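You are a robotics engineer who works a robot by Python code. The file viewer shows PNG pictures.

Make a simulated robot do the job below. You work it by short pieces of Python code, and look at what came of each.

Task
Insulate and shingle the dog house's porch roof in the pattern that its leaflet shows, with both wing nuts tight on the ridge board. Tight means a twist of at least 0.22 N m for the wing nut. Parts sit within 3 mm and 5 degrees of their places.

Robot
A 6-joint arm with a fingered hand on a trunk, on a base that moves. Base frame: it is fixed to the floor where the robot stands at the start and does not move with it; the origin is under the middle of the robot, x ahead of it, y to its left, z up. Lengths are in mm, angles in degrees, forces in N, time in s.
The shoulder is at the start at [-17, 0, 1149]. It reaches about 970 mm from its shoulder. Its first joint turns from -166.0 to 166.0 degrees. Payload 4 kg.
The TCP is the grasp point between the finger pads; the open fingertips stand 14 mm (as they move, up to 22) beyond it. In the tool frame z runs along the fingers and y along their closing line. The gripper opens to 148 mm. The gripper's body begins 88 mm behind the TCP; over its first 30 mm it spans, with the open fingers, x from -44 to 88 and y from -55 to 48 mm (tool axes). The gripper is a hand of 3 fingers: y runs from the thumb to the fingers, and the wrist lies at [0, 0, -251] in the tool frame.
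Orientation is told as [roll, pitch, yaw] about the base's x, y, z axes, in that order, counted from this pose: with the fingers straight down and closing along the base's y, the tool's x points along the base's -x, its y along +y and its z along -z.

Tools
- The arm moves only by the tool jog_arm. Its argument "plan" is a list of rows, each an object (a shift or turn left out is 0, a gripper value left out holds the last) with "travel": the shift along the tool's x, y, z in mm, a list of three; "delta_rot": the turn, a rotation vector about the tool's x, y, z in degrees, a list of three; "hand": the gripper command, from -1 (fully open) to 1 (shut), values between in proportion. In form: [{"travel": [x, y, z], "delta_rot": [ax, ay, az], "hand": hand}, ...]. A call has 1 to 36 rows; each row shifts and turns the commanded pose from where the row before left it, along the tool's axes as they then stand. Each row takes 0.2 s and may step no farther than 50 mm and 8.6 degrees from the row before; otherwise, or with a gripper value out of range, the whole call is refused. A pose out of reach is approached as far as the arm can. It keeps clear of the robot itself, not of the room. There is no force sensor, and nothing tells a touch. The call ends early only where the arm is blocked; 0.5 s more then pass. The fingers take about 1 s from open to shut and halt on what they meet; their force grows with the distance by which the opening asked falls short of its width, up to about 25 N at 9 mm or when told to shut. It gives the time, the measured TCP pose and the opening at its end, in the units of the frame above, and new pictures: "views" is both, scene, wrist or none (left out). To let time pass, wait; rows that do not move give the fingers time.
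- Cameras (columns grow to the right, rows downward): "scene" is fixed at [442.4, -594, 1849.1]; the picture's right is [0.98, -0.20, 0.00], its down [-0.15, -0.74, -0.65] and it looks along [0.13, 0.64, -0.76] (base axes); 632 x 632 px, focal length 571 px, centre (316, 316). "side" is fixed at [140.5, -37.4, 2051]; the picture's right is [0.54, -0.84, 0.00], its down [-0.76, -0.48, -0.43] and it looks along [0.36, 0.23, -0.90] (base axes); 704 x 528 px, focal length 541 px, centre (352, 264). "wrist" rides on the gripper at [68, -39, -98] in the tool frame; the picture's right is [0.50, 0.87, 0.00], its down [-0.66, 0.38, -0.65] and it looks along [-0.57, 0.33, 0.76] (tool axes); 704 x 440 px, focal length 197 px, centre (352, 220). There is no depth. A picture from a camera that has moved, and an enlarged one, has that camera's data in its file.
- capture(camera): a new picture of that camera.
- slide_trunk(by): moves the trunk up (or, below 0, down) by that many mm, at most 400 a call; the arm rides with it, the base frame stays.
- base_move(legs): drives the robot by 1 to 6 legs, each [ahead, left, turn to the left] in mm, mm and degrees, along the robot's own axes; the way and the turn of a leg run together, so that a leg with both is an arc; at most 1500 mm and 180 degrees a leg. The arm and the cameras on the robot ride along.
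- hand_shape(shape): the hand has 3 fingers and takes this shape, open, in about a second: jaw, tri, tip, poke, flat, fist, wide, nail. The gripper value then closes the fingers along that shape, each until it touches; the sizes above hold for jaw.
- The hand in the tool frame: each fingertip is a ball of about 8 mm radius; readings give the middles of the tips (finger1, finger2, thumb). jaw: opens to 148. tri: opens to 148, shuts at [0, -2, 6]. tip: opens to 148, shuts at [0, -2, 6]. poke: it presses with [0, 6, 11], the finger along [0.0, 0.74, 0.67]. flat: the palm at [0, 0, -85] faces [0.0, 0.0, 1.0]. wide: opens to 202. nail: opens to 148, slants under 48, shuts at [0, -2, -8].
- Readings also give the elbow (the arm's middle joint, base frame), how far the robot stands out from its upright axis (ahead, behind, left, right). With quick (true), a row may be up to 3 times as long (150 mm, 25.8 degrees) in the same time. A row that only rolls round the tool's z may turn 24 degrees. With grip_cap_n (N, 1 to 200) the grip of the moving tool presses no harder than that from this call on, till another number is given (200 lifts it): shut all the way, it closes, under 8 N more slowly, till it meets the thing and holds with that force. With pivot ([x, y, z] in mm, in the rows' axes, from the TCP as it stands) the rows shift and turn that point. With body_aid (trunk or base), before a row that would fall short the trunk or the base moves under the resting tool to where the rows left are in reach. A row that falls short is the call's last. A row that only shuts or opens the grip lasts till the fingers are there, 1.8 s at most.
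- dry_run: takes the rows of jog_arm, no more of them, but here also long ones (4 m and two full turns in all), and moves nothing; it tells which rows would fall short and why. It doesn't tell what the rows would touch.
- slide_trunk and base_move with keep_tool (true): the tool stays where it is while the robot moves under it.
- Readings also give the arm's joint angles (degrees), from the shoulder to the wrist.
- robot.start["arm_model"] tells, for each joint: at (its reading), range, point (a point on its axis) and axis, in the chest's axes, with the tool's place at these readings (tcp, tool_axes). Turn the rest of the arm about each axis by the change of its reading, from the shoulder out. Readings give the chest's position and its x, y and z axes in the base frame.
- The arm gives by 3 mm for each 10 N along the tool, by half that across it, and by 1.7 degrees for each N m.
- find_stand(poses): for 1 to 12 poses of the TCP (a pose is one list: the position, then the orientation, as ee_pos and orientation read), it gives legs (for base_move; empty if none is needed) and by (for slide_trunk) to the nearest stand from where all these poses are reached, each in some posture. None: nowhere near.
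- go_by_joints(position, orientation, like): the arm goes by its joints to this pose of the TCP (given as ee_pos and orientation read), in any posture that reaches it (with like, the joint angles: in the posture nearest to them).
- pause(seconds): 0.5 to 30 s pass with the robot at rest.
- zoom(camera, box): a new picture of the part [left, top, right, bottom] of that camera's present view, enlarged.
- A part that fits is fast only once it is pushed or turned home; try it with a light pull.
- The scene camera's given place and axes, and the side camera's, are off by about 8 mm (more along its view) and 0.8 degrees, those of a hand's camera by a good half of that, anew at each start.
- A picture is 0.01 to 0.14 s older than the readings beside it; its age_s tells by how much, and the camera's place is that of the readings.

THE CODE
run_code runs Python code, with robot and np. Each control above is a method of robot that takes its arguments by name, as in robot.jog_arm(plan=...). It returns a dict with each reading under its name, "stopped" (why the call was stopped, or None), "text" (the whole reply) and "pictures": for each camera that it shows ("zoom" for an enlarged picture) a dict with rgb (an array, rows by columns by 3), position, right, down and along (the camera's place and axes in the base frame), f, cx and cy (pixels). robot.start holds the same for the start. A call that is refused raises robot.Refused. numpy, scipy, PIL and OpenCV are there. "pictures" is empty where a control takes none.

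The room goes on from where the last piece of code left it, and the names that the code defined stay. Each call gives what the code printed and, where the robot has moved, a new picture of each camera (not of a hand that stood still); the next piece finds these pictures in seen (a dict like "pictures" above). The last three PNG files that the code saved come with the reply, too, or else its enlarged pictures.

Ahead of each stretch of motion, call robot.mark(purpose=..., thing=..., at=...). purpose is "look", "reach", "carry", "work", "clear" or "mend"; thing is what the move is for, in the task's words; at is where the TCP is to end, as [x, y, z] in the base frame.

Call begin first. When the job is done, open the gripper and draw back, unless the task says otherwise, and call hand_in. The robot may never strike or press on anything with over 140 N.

Request:
begin()

```text
The code runs in /workdir/runs/start0.
time_s: 0.0
ee_pos: [277.4, -302.8, 1208.6]
orientation: [0.0, -0.1, 0.0]
width: 148.2
shape: jaw
fingertips: [[71.3, 41.0, 5.6], [-70.9, 41.1, 5.6], [0.6, -81.9, 5.9]]
joint angles: [49.3, 2.2, 0.0, 99.6, 4.8, 74.3, -140.4]
elbow: [56.1, -40.9, 1517.3]
trunk travel left (down, up): [-296.0, 21.0]
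robot x, y, heading: [-2.1, -2.3, -0.1]
stands out: [361.0, 260.0, 336.0, 393.0]
chest position: [-45.8, 0.9, 1151.2]
chest axes: [[0.9945, 0.0, -0.1051], [0.0, 1.0, 0.0], [0.1051, 0.0, 0.9945]]
at 0 s; pictures: scene, wrist, side
```

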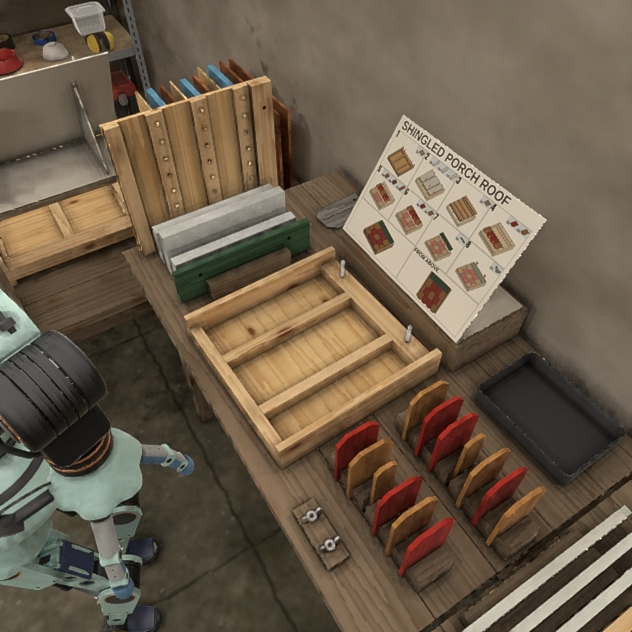

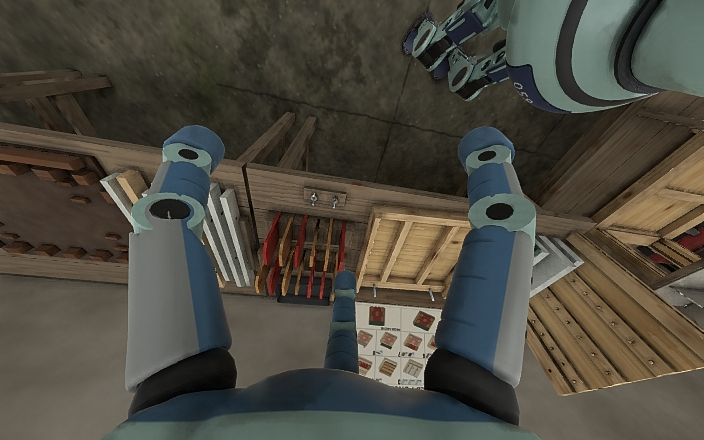

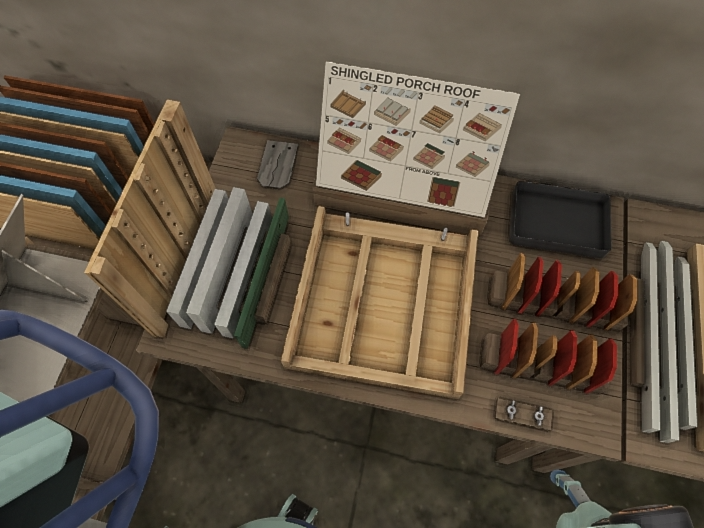

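```python
from PIL import Image
import json
print(robot.start.keys())
print(robot.start['arm_model'])
for k,p in robot.start['pictures'].items():
    print(k, {a:b for a,b in p.items() if a!='rgb'})
r=robot.zoom(camera='side',box=[310,55,530,220])
print(r['text'])
z=r['pictures']['zoom']; print(z['rgb'].shape,{a:b for a,b in z.items() if a!='rgb'})
```

```text
dict_keys(['stopped', 'text', 'time_s', 'ee_pos', 'orientation', 'width', 'shape', 'fingertips', 'joint angles', 'elbow', 'trunk travel left (down, up)', 'robot x, y, heading', 'stands out', 'chest position', 'chest axes', 'pictures', 'arm_model'])
{'at': [49.26, 2.21, 0.0, 99.57, 4.75, 74.31, -140.4], 'range': [[-164.0, 164.0], [-84.0, 118.0], [0.0, 0.0], [2.0, 147.0], [-164.0, 164.0], [-115.0, 115.0], [-172.0, 172.0]], 'point': [[30.0, 0.0, -167.5], [30.0, 0.0, 0.0], [32.8, -3.3, 112.2], [64.2, -39.7, 372.7], [140.0, -127.6, 387.3], [290.1, -301.9, 339.3], [297.5, -301.9, 269.7]], 'axis': [[0.0, 0.0, -1.0], [0.7576, 0.6527, 0.0], [0.0, 0.0, 0.0], [0.7576, 0.6527, 0.0], [0.6389, -0.7417, -0.2042], [0.7661, 0.6376, 0.0811], [0.1053, -0.0001, -0.9944]], 'slides': [False, False, False, False, False, False, False], 'tcp': [316.5, -301.9, 90.0], 'tool_axes': [[-0.9944, -0.0003, -0.1053], [-0.0003, 1.0, -0.0001], [0.1053, -0.0001, -0.9944]]}
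scene {'position': array([ 442.4, -594. , 1849.1]), 'right': array([ 0.9799, -0.1995,  0.    ]), 'down': array([-0.1508, -0.7408, -0.6546]), 'along': array([ 0.1306,  0.6414, -0.756 ]), 'f': 570.9, 'cx': 316.0, 'cy': 316.0, 'age_s': 0.071}
wrist {'position': array([ 208.3, -341.6, 1303.1]), 'right': array([-5.012e-01,  8.653e-01,  1.000e-04]), 'down': array([0.6547, 0.3791, 0.6539]), 'along': array([ 0.5658,  0.3278, -0.7566]), 'f': 197.4, 'cx': 352.0, 'cy': 220.0, 'age_s': 0.038}
side {'position': array([ 140.5,  -37.4, 2051. ]), 'right': array([ 0.5364, -0.844 ,  0.    ]), 'down': array([-0.7624, -0.4846, -0.4288]), 'along': array([ 0.3619,  0.23  , -0.9034]), 'f': 540.8, 'cx': 352.0, 'cy': 264.0, 'age_s': 0.087}
3.20 times; it has an f, cx and cy of its own
(528, 704, 3) {'position': array([ 140.5,  -37.4, 2051. ]), 'right': array([ 0.5364, -0.844 ,  0.    ]), 'down': array([-0.7624, -0.4846, -0.4288]), 'along': array([ 0.3619,  0.23  , -0.9034]), 'f': 1730.5, 'cx': 134.4, 'cy': 668.8, 'age_s': 0.087}
at 0 s; pictures: 002_zoom.png
```

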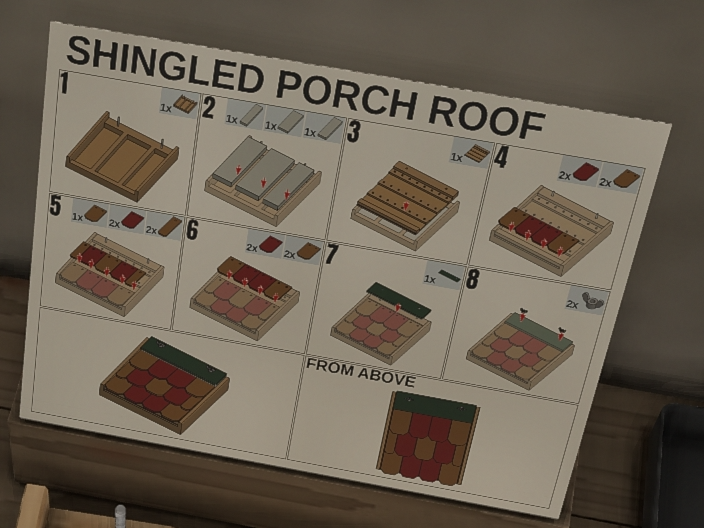

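```python
def zs(cam,box,name,scale=1):
    r=robot.zoom(camera=cam,box=box)
    z=r['pictures']['zoom']
    im=Image.fromarray(z['rgb'])
    if scale!=1: im=im.resize((int(im.width*scale),int(im.height*scale)),Image.LANCZOS)
    if name: im.save(name)
    return z
z1=zs('side',[322,72,432,155],'a.png',1.7)
z2=zs('side',[412,85,522,168],'b.png',1.7)
z3=zs('side',[330,140,470,215],'c.png',1.7)
```

```text
at 0 s; pictures: a.png, b.png, c.png
```

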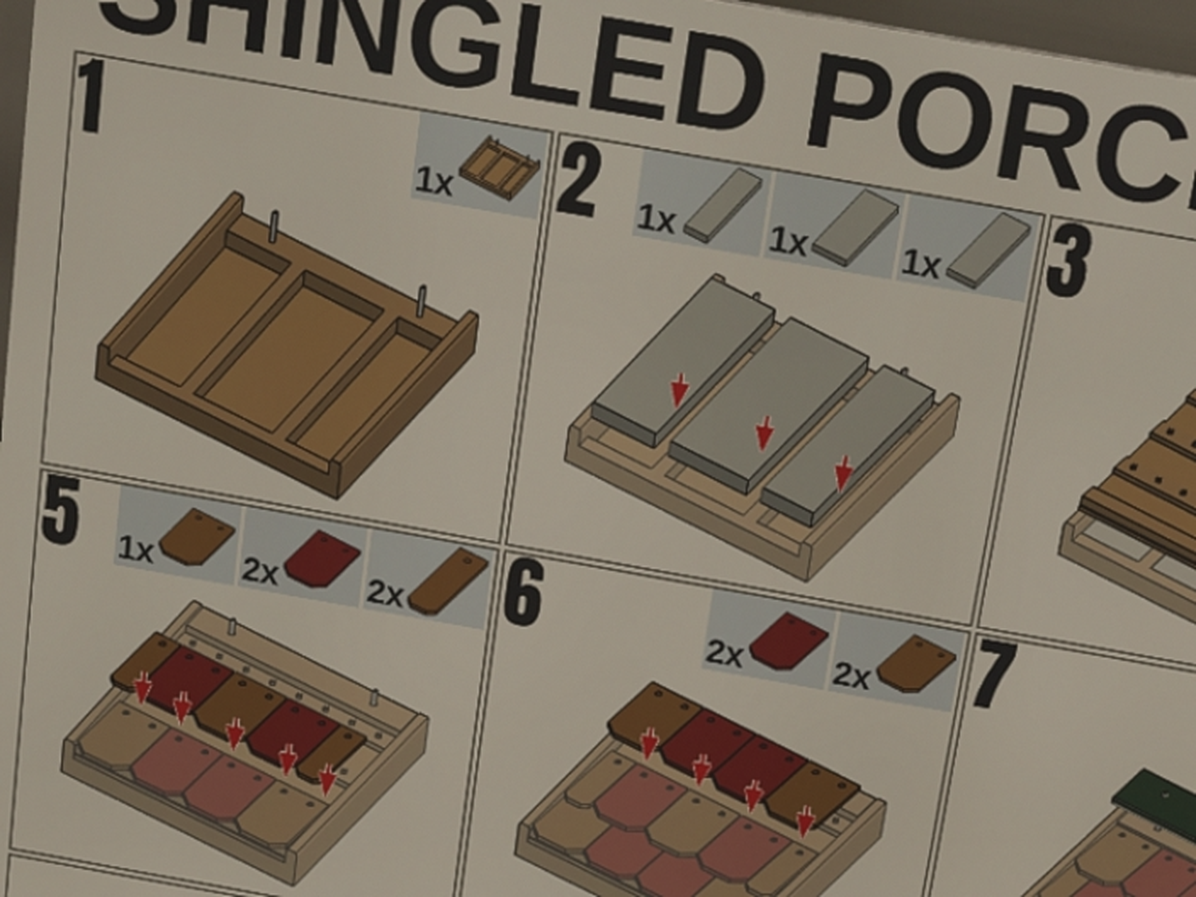

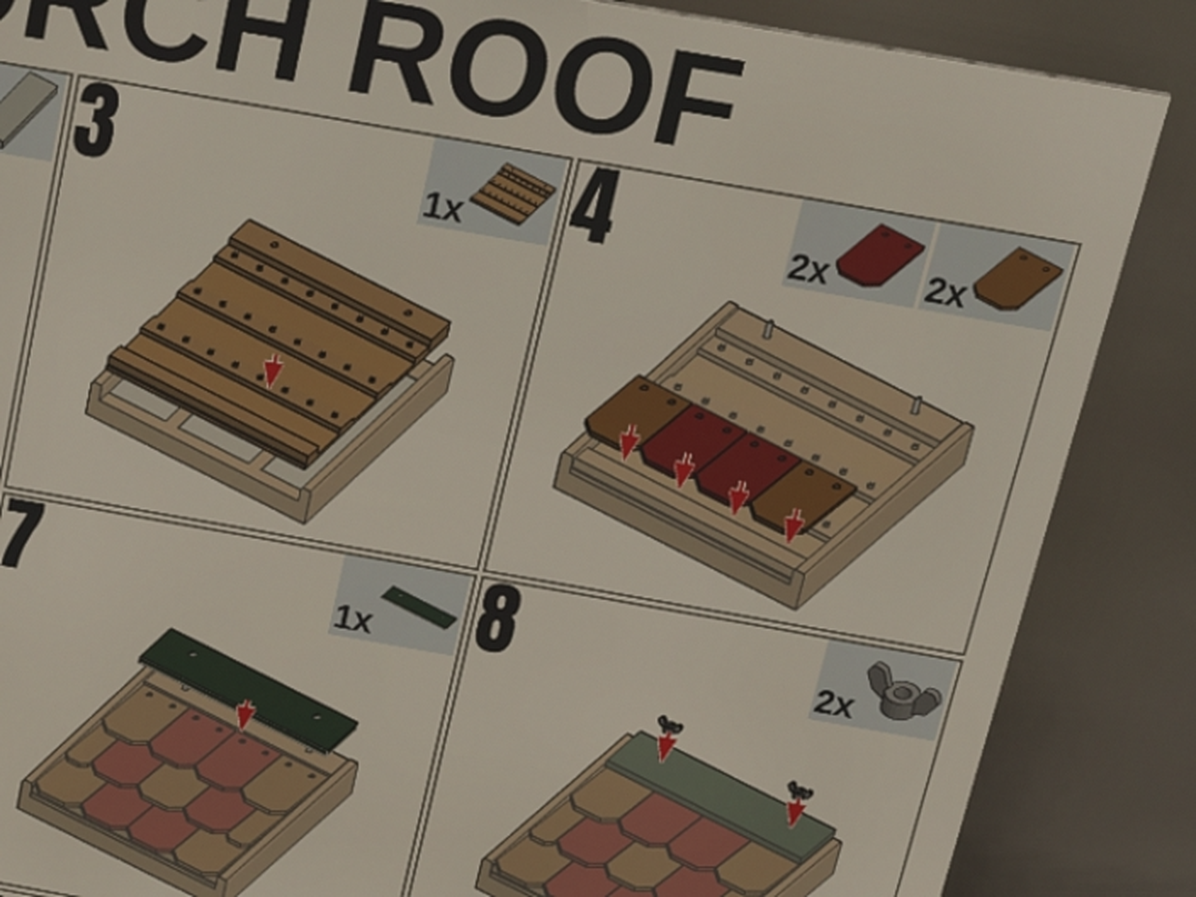

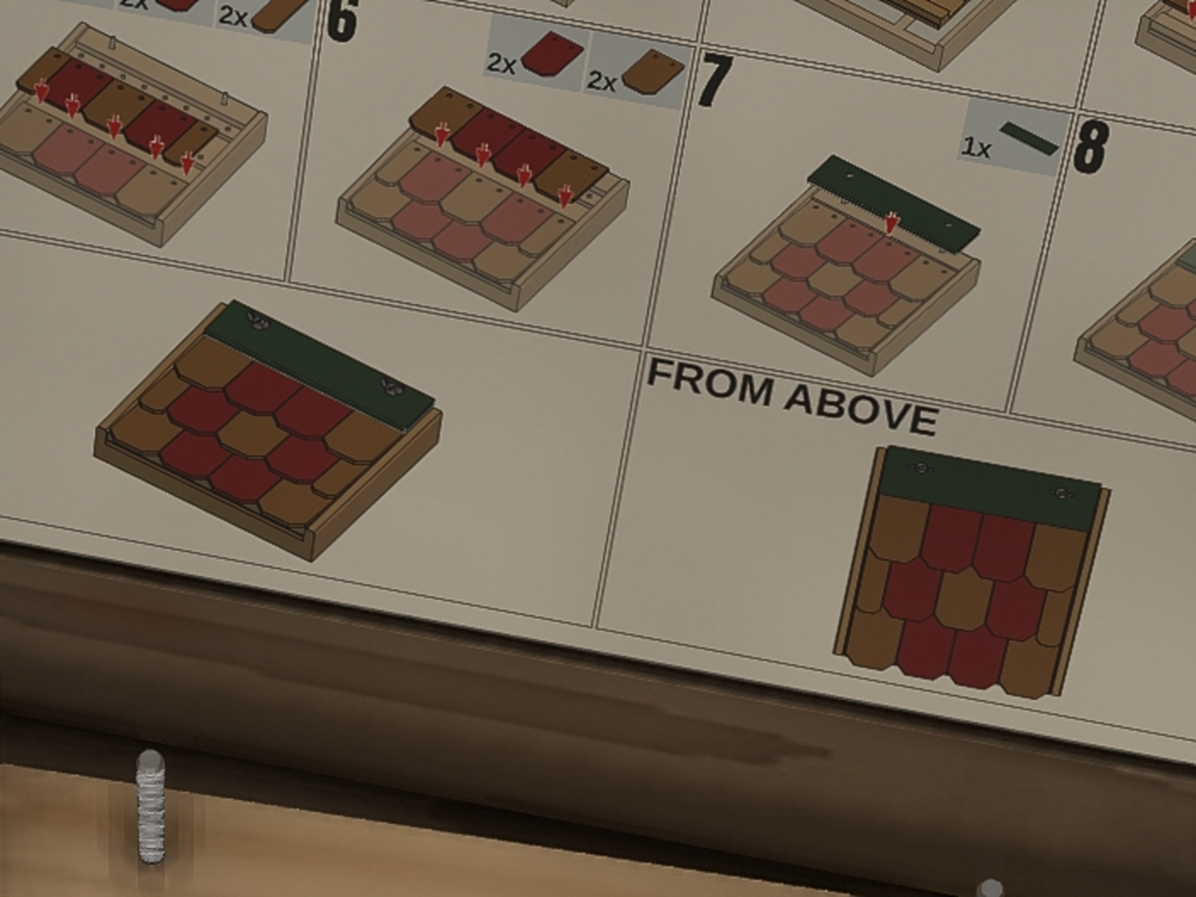

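```python
z1=zs('side',[75,90,325,360],'a.png',1.7)
z2=zs('side',[270,195,500,410],'b.png',1.7)
z3=zs('side',[465,240,665,440],'c.png',1.7)
print(z1['rgb'].shape,z2['rgb'].shape)
```

```text
(528, 704, 3) (528, 704, 3)
at 0 s; pictures: a.png, b.png, c.png
```

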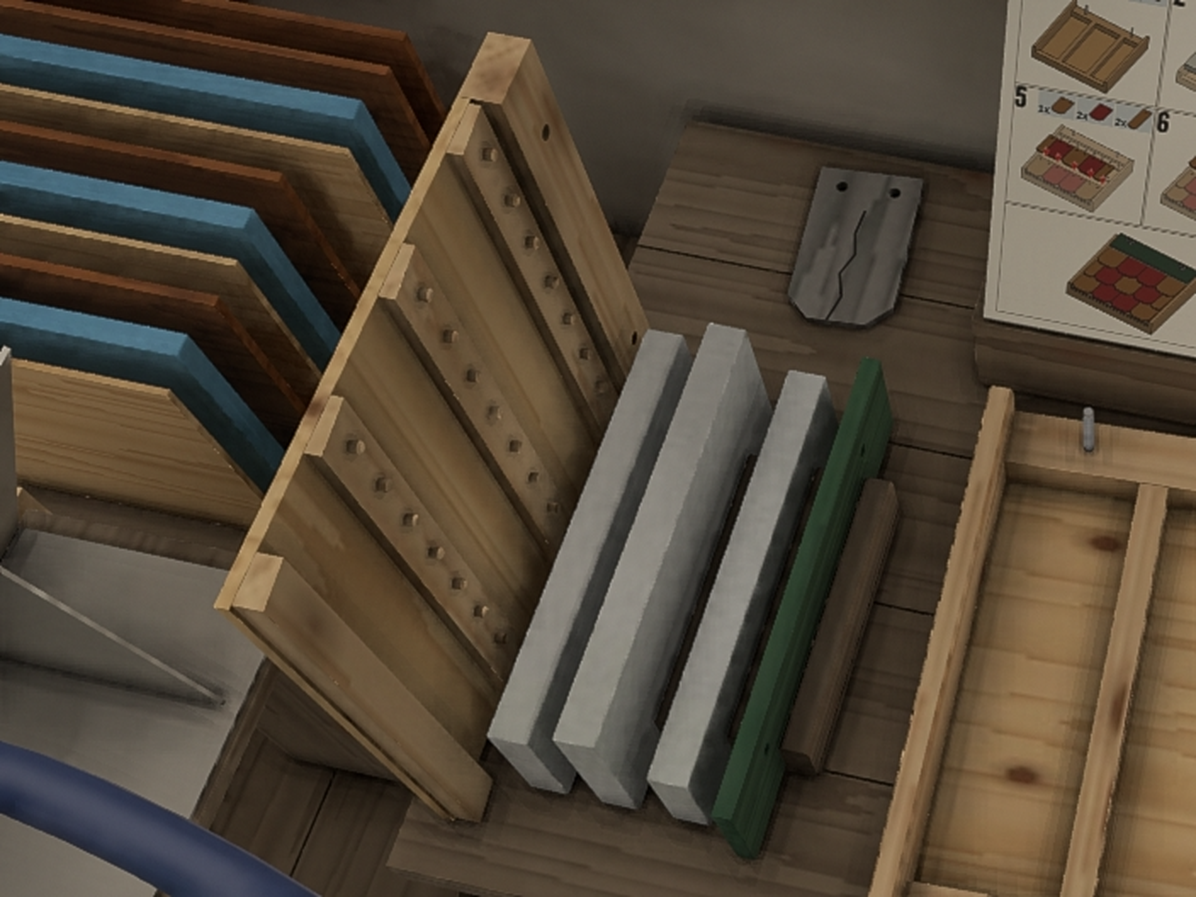

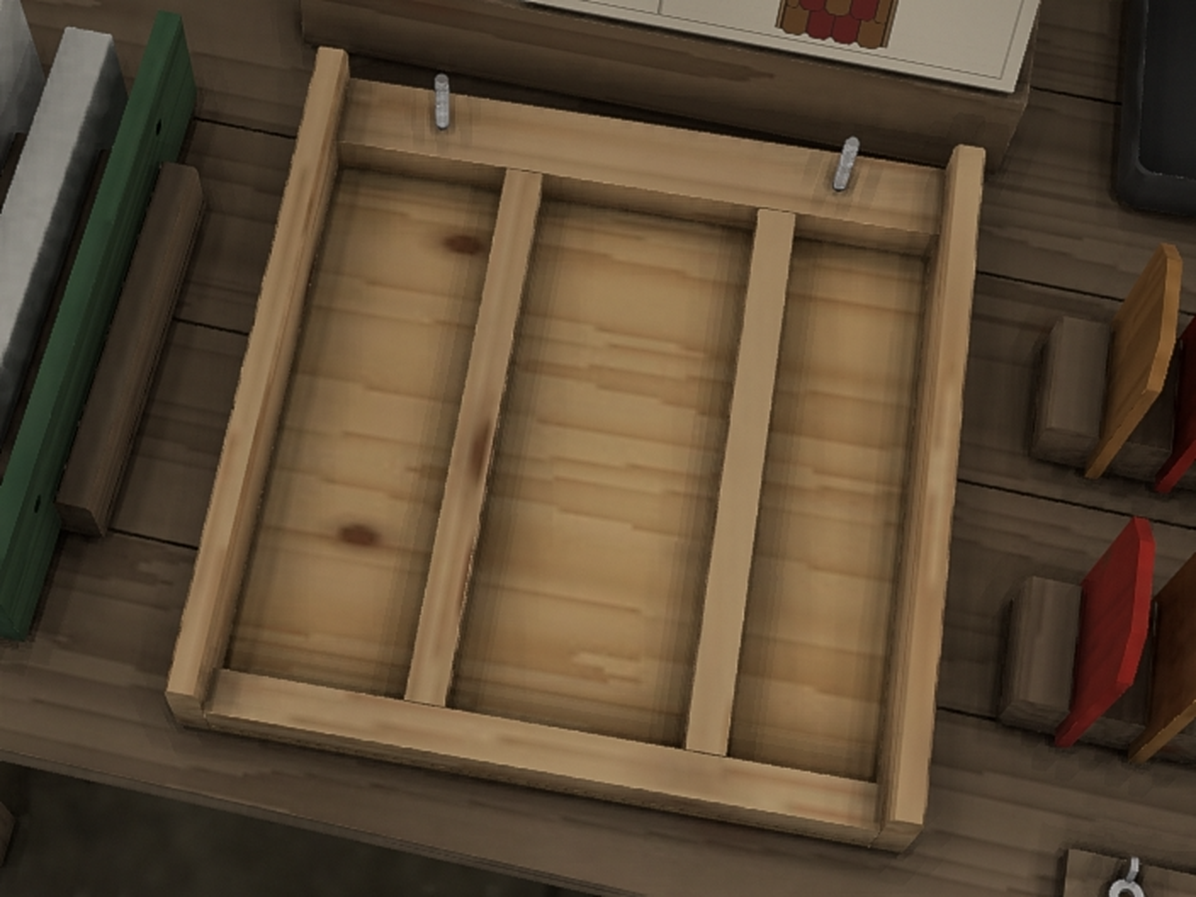

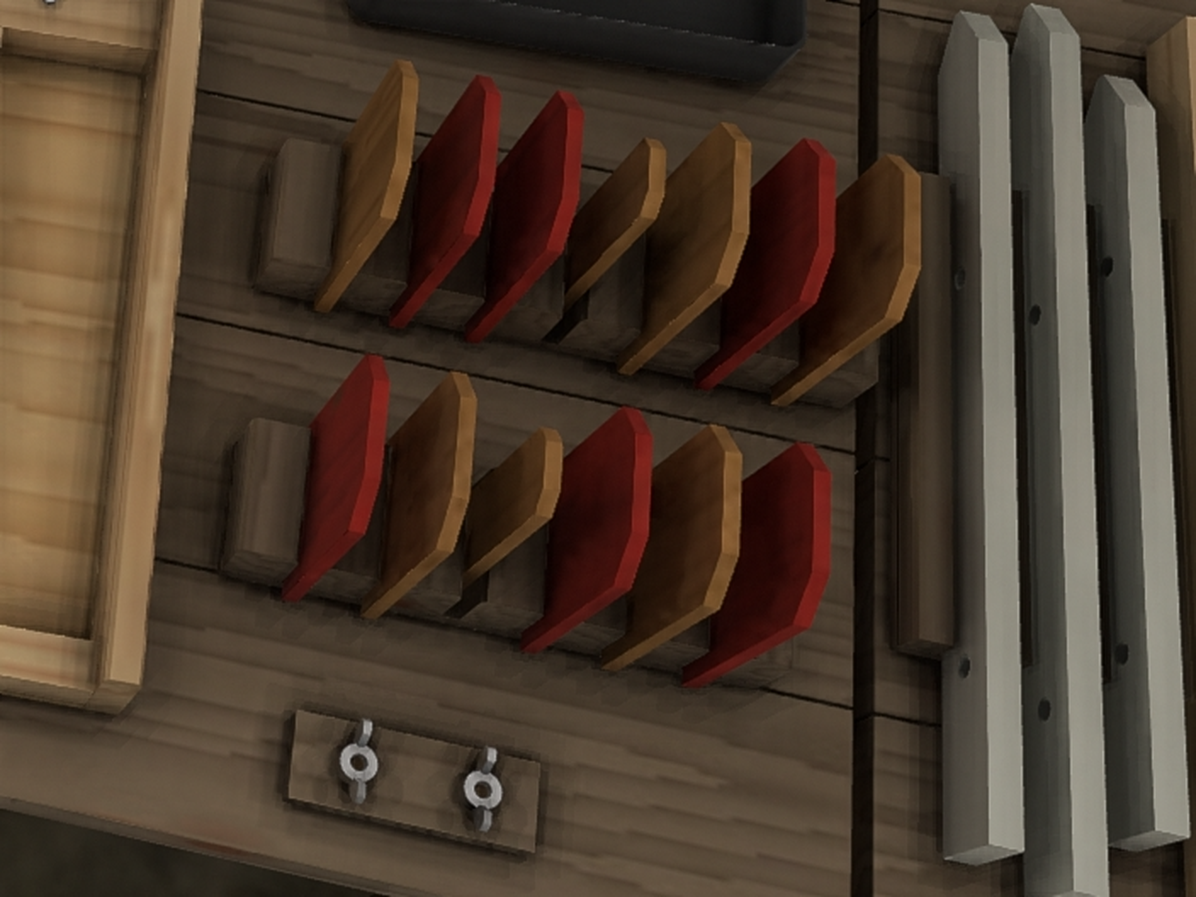

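```python
z1=zs('scene',[90,60,330,320],'a.png',1.7)
z2=zs('scene',[175,230,455,480],'b.png',1.7)
z3=zs('scene',[280,365,560,610],'c.png',1.7)
```

```text
at 0 s; pictures: a.png, b.png, c.png
```

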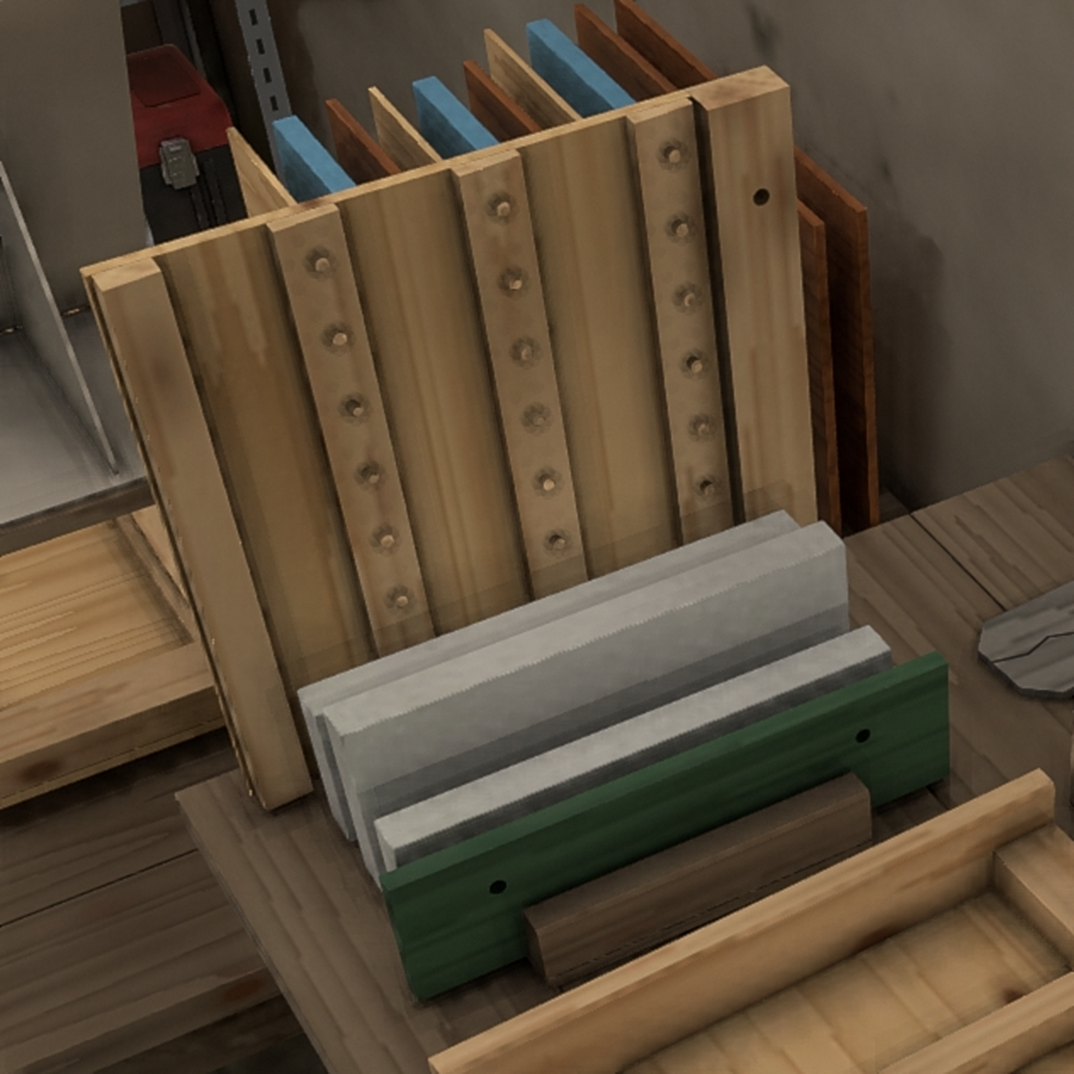

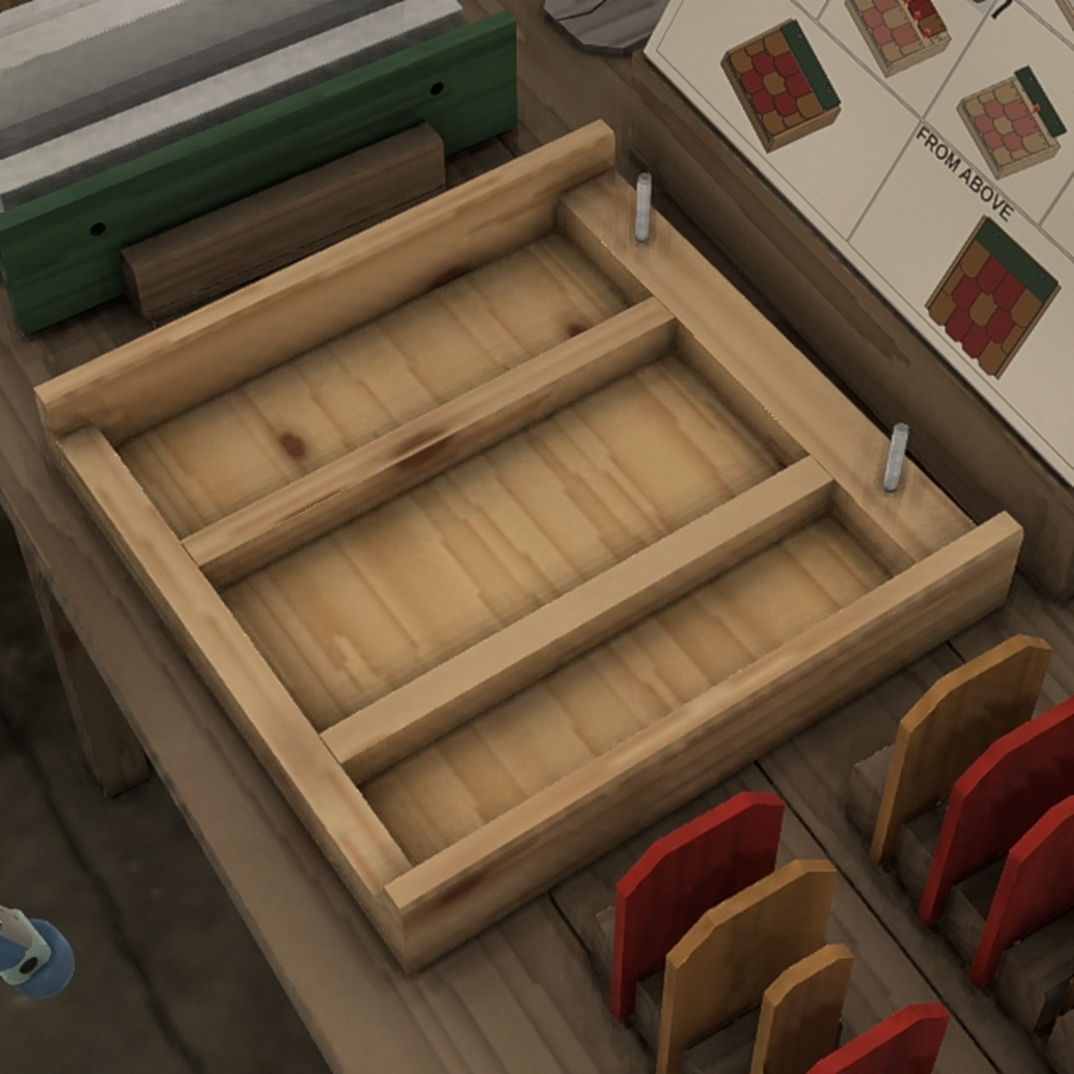

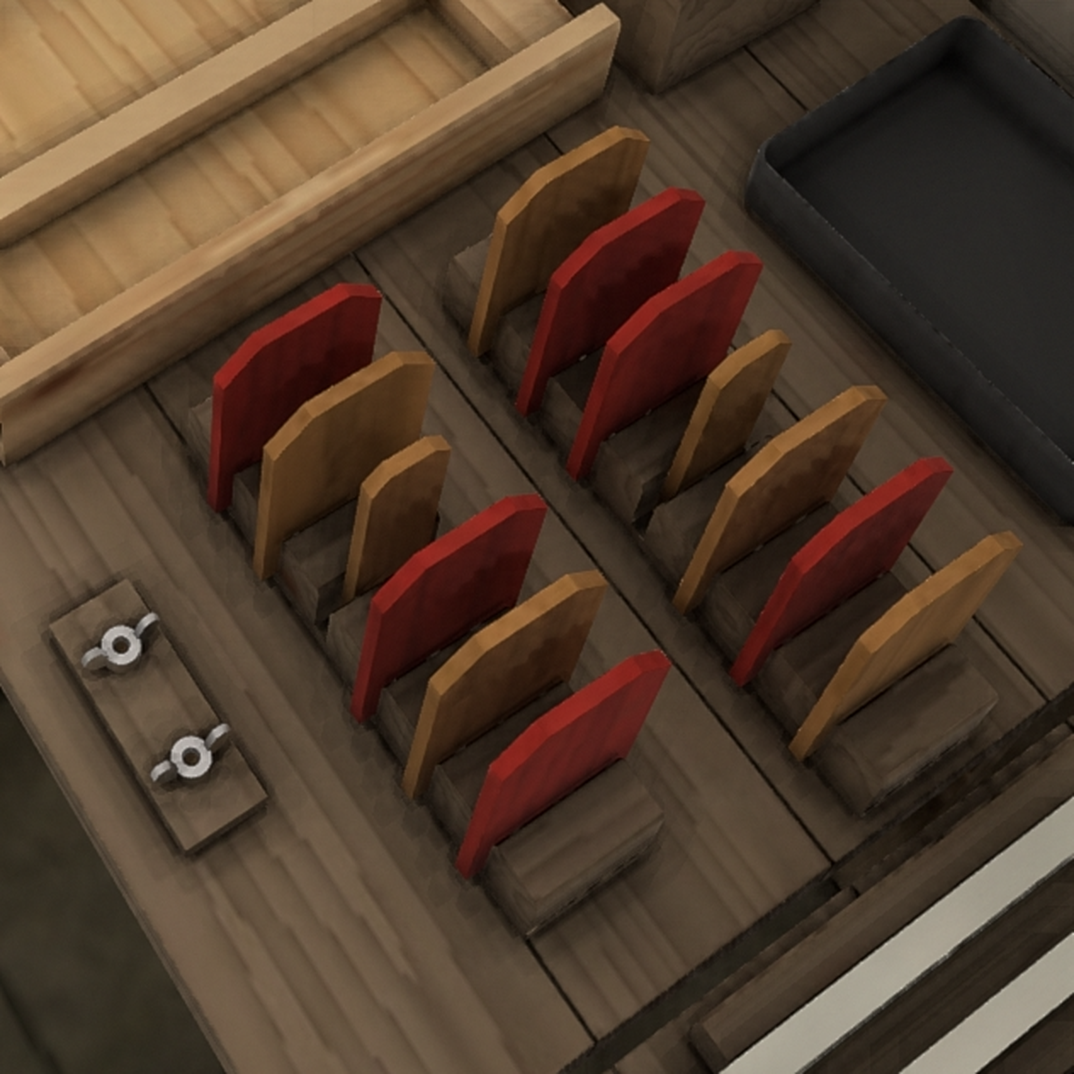

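```python
import cv2, time, pickle
from PIL import ImageDraw, ImageFont
from scipy.spatial.transform import Rotation as Rot
from scipy.optimize import least_squares
np.set_printoptions(precision=2,suppress=True,linewidth=160)
def mkcam(p):
    R=np.array([p['right'],p['down'],p['along']],float)
    u,s,vt=np.linalg.svd(R); R=u@vt
    return dict(C=np.array(p['position'],float),R=R,f=float(p['f']),cx=float(p['cx']),cy=float(p['cy']))
CAM0={k:mkcam(p) for k,p in robot.start['pictures'].items()}
CAM={k:dict(v) for k,v in CAM0.items()}
def proj(c,P):
    P=np.asarray(P,float); q=(P-c['C'])@c['R'].T
    return np.stack([c['cx']+c['f']*q[...,0]/q[...,2],c['cy']+c['f']*q[...,1]/q[...,2]],-1)
def ray(c,uv):
    d=np.array([(uv[0]-c['cx'])/c['f'],(uv[1]-c['cy'])/c['f'],1.0])@c['R']
    return d/np.linalg.norm(d)
def onz(c,uv,z):
    d=ray(c,uv); return c['C']+d*(z-c['C'][2])/d[2]
def tri(obs):
    A=np.zeros((3,3));b=np.zeros(3)
    for c,uv in obs:
        d=ray(c,uv);M=np.eye(3)-np.outer(d,d);A+=M;b+=M@c['C']
    P=np.linalg.solve(A,b)
    e=[np.linalg.norm(np.cross(P-c['C'],ray(c,uv))) for c,uv in obs]
    return P,max(e)
def zoomraw(cam,box):
    z=robot.zoom(camera=cam,box=[float(b) for b in box])['pictures']['zoom']
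    return z
# mapping for the enlarged pictures shown above
def back(cam,box,uv,scale=1.7):
    z=zoomraw(cam,box); c=CAM0[cam]; k=z['f']/c['f']
    return np.array([(uv[0]/scale-z['cx'])/k+c['cx'],(uv[1]/scale-z['cy'])/k+c['cy']])
def mapper(cam,box,scale=1.7):
    z=zoomraw(cam,box); c=CAM0[cam]; k=z['f']/c['f']
    return lambda uv: np.array([(uv[0]/scale-z['cx'])/k+c['cx'],(uv[1]/scale-z['cy'])/k+c['cy']])
sA=mapper('side',[75,90,325,360]);sB=mapper('side',[270,195,500,410]);sC=mapper('side',[465,240,665,440])
cA=mapper('scene',[90,60,330,320]);cB=mapper('scene',[175,230,455,480]);cC=mapper('scene',[280,365,560,610])
pts={
'railL_far_out':(sB((318,47)),cB((600,120))),
'railL_far_in':(sB((346,51)),cB((613,131))),
'railL_near_out':(sB((166,692)),cB((35,388))),
'railL_near_in':(sB((195,697)),cB((45,403))),
'railR_far_in':(sB((955,145)),cB((1006,512))),
'railR_far_out':(sB((985,149)),cB((1023,528))),
'railR_near_in':(sB((891,820)),cB((386,888))),
'railR_near_out':(sB((924,825)),cB((400,909))),
'studLtop':(sB((441,78)),cB((644,177))),
'studLbase':(sB((443,124)),cB((642,237))),
'studRtop':(sB((851,143)),cB((902,428))),
'studRbase':(sB((841,186)),cB((890,486))),
'raf1_far_L':(sB((507,168)),cB((655,297))),
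'raf1_far_R':(sB((543,174)),cB((677,318))),
'raf1_near_L':(sB((405,699)),cB((181,541))),
'raf1_near_R':(sB((445,706)),cB((199,567))),
'raf2_far_L':(sB((758,207)),cB((810,456))),
'raf2_far_R':(sB((795,212)),cB((834,480))),
'raf2_near_L':(sB((686,749)),cB((319,735))),
'raf2_near_R':(sB((727,756)),cB((340,765))),
'nut1':(sC((359,762)),cC((121,645))),
'nut2':(sC((483,790)),cC((192,756))),
'deck_top_near':(sA((216,606)),cA((80,270))),
'deck_top_far':(sA((531,39)),cA((789,85))),
'deck_hole':(sA((546,131)),cA((761,197))),
'deck_bot_near':(sA((481,821)),cA((270,810))),
'ridge_hole_far':(sA((863,451)),cA((863,736))),
'ridge_hole_near':(sA((768,749)),cA((498,887))),
'ridge_top_far':(sA((880,361)),cA((948,664))),
'ridge_top_near':(sA((732,822)),cA((396,888))),
'ridge_bot_near':(sA((755,857)),cA((422,1001))),
'foamB_top_near':(sA((594,747)),cA((341,733))),
'foamB_top_far':(sA((745,329)),cA((845,542))),
'foamC_top_near':(sA((686,786)),cA((391,843))),
'foamC_top_far':(sA((826,376)),cA((891,650))),
'foamA_top_near':(sA((488,736)),cA((298,690))),
'foamA_top_far':(sA((648,330)),cA((783,511))),
}
P0={}
for k,(a,b) in pts.items():
    P,e=tri([(CAM['side'],a),(CAM['scene'],b)]);P0[k]=P;print(k,P,round(e,1))
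z=zs('wrist',[0,0,704,440],'a.png',1.7)
z=zs('scene',[0,300,250,632],'b.png',1.5)
```

```text
railL_far_out [682.83 405.97 917.74] 1.2
railL_far_in [687.03 388.74 922.95] 1.4
railL_near_out [322.5  257.97 911.11] 1.2
railL_near_in [327.84 243.11 913.89] 1.2
railR_far_in [829.22  62.09 912.5 ] 2.7
railR_far_out [832.08  45.8  918.78] 2.5
railR_near_in [467.96 -87.78 904.03] 2.7
railR_near_out [ 472.79 -102.8   909.72] 2.4
studLtop [691.62 325.89 941.78] 1.0
studLbase [691.35 324.61 891.77] 1.7
studRtop [782.91 109.77 938.48] 2.4
studRbase [781.36 107.3  891.58] 2.2
raf1_far_L [688.84 278.56 886.68] 1.5
raf1_far_R [697.25 258.84 886.71] 2.0
raf1_near_L [391.88 157.02 880.65] 1.1
raf1_near_R [399.9  137.08 881.03] 1.0
raf2_far_L [746.3  142.16 885.07] 1.8
raf2_far_R [754.52 122.28 885.77] 1.7
raf2_near_L [449.19  18.67 879.66] 1.7
raf2_near_R [457.33  -1.32 880.05] 1.6
nut1 [ 510.08 -210.95  863.26] 2.8
nut2 [ 530.52 -266.38  863.35] 3.5
deck_top_near [ 217.56  550.79 1212.25] 1.8
deck_top_far [ 592.04  655.31 1218.18] 0.2
deck_hole [ 571.82  648.56 1158.33] 0.4
deck_bot_near [231.27 529.69 857.81] 0.2
ridge_hole_far [586.85 451.28 921.65] 1.1
ridge_hole_near [367.88 372.64 917.79] 0.0
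ridge_top_far [642.31 471.92 950.18] 0.9
ridge_top_near [313.32 354.2  943.61] 2.9
ridge_bot_near [313.48 356.46 852.5 ] 0.3
foamB_top_near [296.87 441.87 983.85] 0.1
foamB_top_far [595.51 549.39 988.21] 0.7
foamC_top_near [314.27 393.26 942.42] 0.1
foamC_top_far [613.61 500.33 943.12] 0.3
foamA_top_near [269.47 515.92 957.98] 0.5
foamA_top_far [567.62 620.8  963.82] 0.4
at 0 s; pictures: a.png, b.png
```

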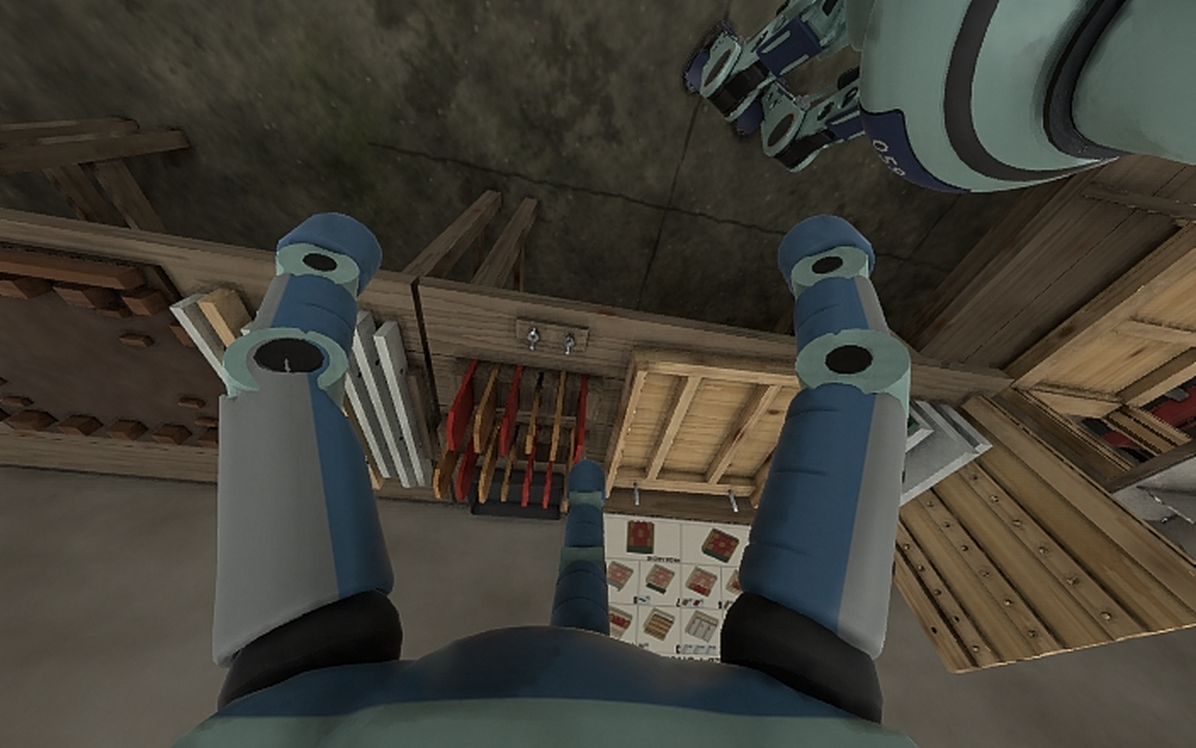

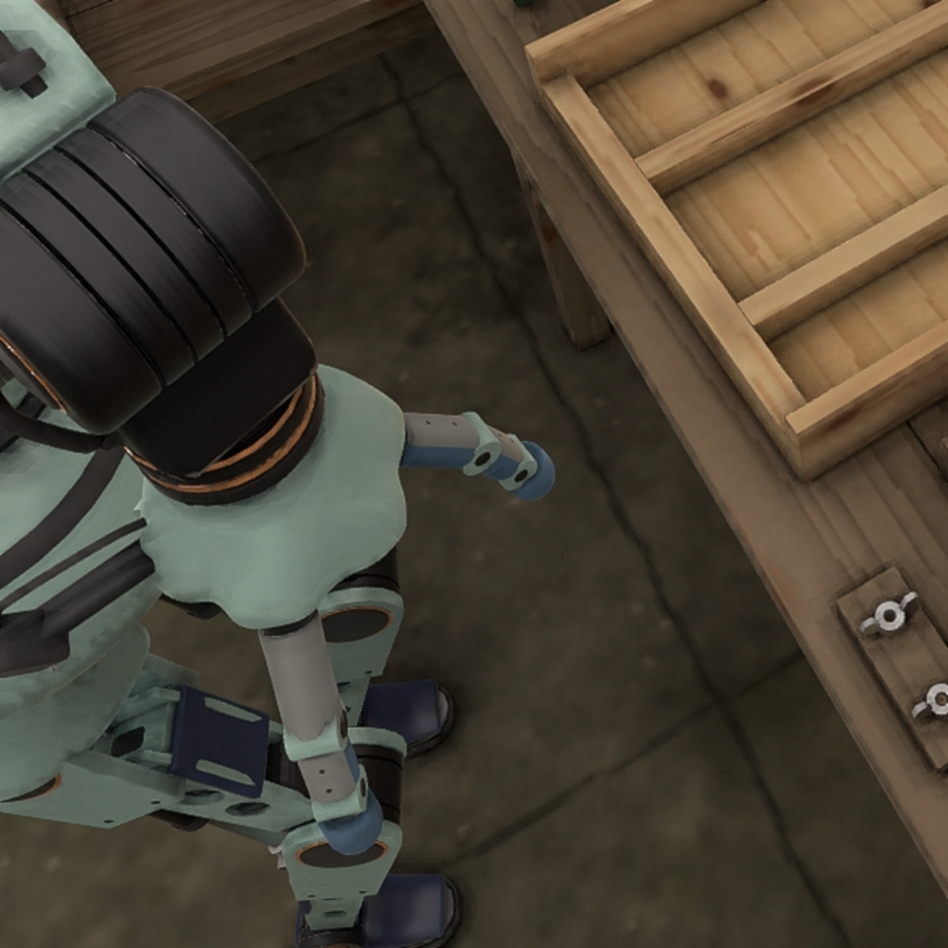

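```python
import os
print(os.cpu_count())
SIZE={'side':(704,528),'scene':(632,632),'wrist':(704,440)}
def hires(cam,box,k=6):
    """mosaic of the box at k times; returns dict(img,k,x0,y0,cam,pic)"""
    W,H=SIZE[cam]; tw,th=W/k,H/k
    x0,y0,x1,y1=[int(round(b)) for b in box]
    x0=max(0,x0);y0=max(0,y0);x1=min(W,x1);y1=min(H,y1)
    cw,ch=int((x1-x0)*k),int((y1-y0)*k)
    acc=np.zeros((ch,cw,3),np.float32);wt=np.zeros((ch,cw),np.float32)
    nx=max(1,int(np.ceil((x1-x0-4)/(tw-4))));ny=max(1,int(np.ceil((y1-y0-4)/(th-4))))
    xs=np.linspace(x0,x1-tw,nx) if nx>1 else [min(max(0,(x0+x1-tw)/2),W-tw)]
    ys=np.linspace(y0,y1-th,ny) if ny>1 else [min(max(0,(y0+y1-th)/2),H-th)]
    c=CAM0[cam]
    for yy in ys:
        for xx in xs:
            z=zoomraw(cam,[xx,yy,xx+tw,yy+th]); kk=z['f']/c['f']; s=k/kk
            # continuous: canvas = ((p - zcx)/kk + cx - x0)*k
            tx=(-z['cx']/kk+c['cx']-x0)*k; ty=(-z['cy']/kk+c['cy']-y0)*k
            M=np.array([[s,0,tx+0.5*s-0.5],[0,s,ty+0.5*s-0.5]])
            h,w=z['rgb'].shape[:2]
            wx=np.minimum(np.arange(w)+1,w-np.arange(w)).clip(0,20)[None,:]*np.minimum(np.arange(h)+1,h-np.arange(h)).clip(0,20)[:,None]
            ww=cv2.warpAffine(wx.astype(np.float32),M,(cw,ch))
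            acc+=cv2.warpAffine(z['rgb'].astype(np.float32),M,(cw,ch),flags=cv2.INTER_CUBIC,borderMode=cv2.BORDER_REPLICATE)*ww[...,None];wt+=ww
    img=(acc/np.maximum(wt,1e-6)[...,None]).clip(0,255).astype(np.uint8)
    return dict(img=img,k=k,x0=x0,y0=y0,cam=cam,pic={a:b for a,b in z.items() if a!='rgb'})
t=time.time()
z=zoomraw('side',[100.3,100.2,100.3+704/6,100.2+88]);print({a:b for a,b in z.items() if a!='rgb'},time.time()-t)
H0={'side':hires('side',[75,90,665,440]),'scene':hires('scene',[90,60,570,610])}
print(time.time()-t)
H0['wrist']=hires('wrist',[0,0,704,440],k=4)
print(time.time()-t)
Image.fromarray(H0['side']['img']).resize((1180,700),Image.LANCZOS).save('a.png')
print(robot.capture(camera='side')['text'])
```

```text
2
{'position': array([ 140.5,  -37.4, 2051. ]), 'right': array([ 0.54, -0.84,  0.  ]), 'down': array([-0.76, -0.48, -0.43]), 'along': array([ 0.36,  0.23, -0.9 ]), 'f': 3244.7, 'cx': 1510.3, 'cy': 982.8, 'age_s': 0.087} 0.5358505249023438
121.15228319168091
154.85069251060486
taken
at 0 s; pictures: a.png
```

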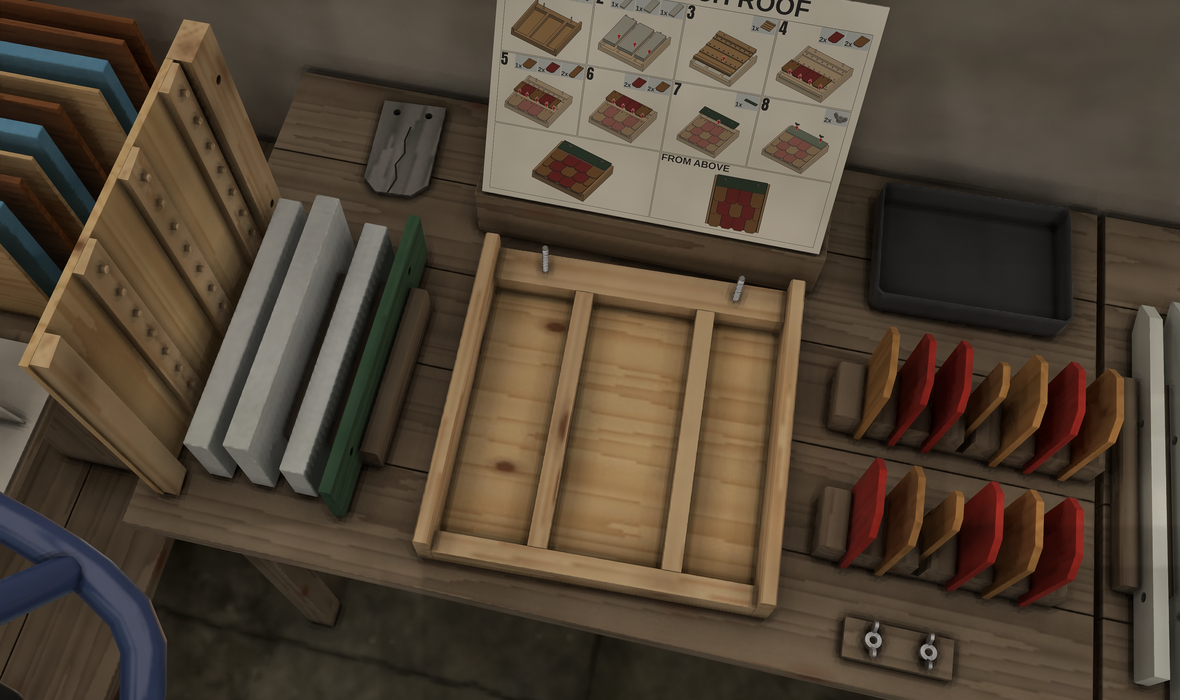

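```python
FONT=ImageFont.load_default(size=14) if hasattr(ImageFont,'load_default') else None
def crop(H,box,s=12,gain=1.5,ticks=5,draw=None):
    x0,y0,x1,y1=box;k=H['k']
    a=s/k
    M=np.array([[a,0,(H['x0']-x0)*s+0.5*a-0.5],[0,a,(H['y0']-y0)*s+0.5*a-0.5]])
    im=cv2.warpAffine(H['img'],M,(int((x1-x0)*s),int((y1-y0)*s)),flags=cv2.INTER_CUBIC if a>=1 else cv2.INTER_AREA)
    im=(255*((im/255.0*gain).clip(0,1))**0.9).astype(np.uint8)
    im=Image.fromarray(im);d=ImageDraw.Draw(im)
    if ticks:
        for x in range(int(np.ceil(x0/ticks))*ticks,int(x1)+1,ticks):
            X=(x-x0)*s;d.line([X,0,X,7],fill=(0,255,255))
            if x%(2*ticks)==0:d.text((X+2,7),str(x),fill=(0,255,255),font=FONT)
        for y in range(int(np.ceil(y0/ticks))*ticks,int(y1)+1,ticks):
            Y=(y-y0)*s;d.line([0,Y,7,Y],fill=(0,255,255))
            if y%(2*ticks)==0:d.text((9,Y-7),str(y),fill=(0,255,255),font=FONT)
    if draw: draw(d,lambda uv:((np.asarray(uv)-[x0,y0])*s))
    return im
def montage(ims,cols):
    w=max(i.width for i in ims);h=max(i.height for i in ims);rows=(len(ims)+cols-1)//cols
    M=Image.new('RGB',(w*cols+4*(cols-1),h*rows+4*(rows-1)),(255,255,255))
    for n,i in enumerate(ims):M.paste(i,((n%cols)*(w+4),(n//cols)*(h+4)))
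    return M
crop(H0['side'],[80,170,180,290],s=10).save('a.png')
crop(H0['side'],[125,92,225,192],s=11).save('b.png')
crop(H0['side'],[245,130,325,200],s=14).save('c.png')
```

```text
at 0 s; pictures: a.png, b.png, c.png
```

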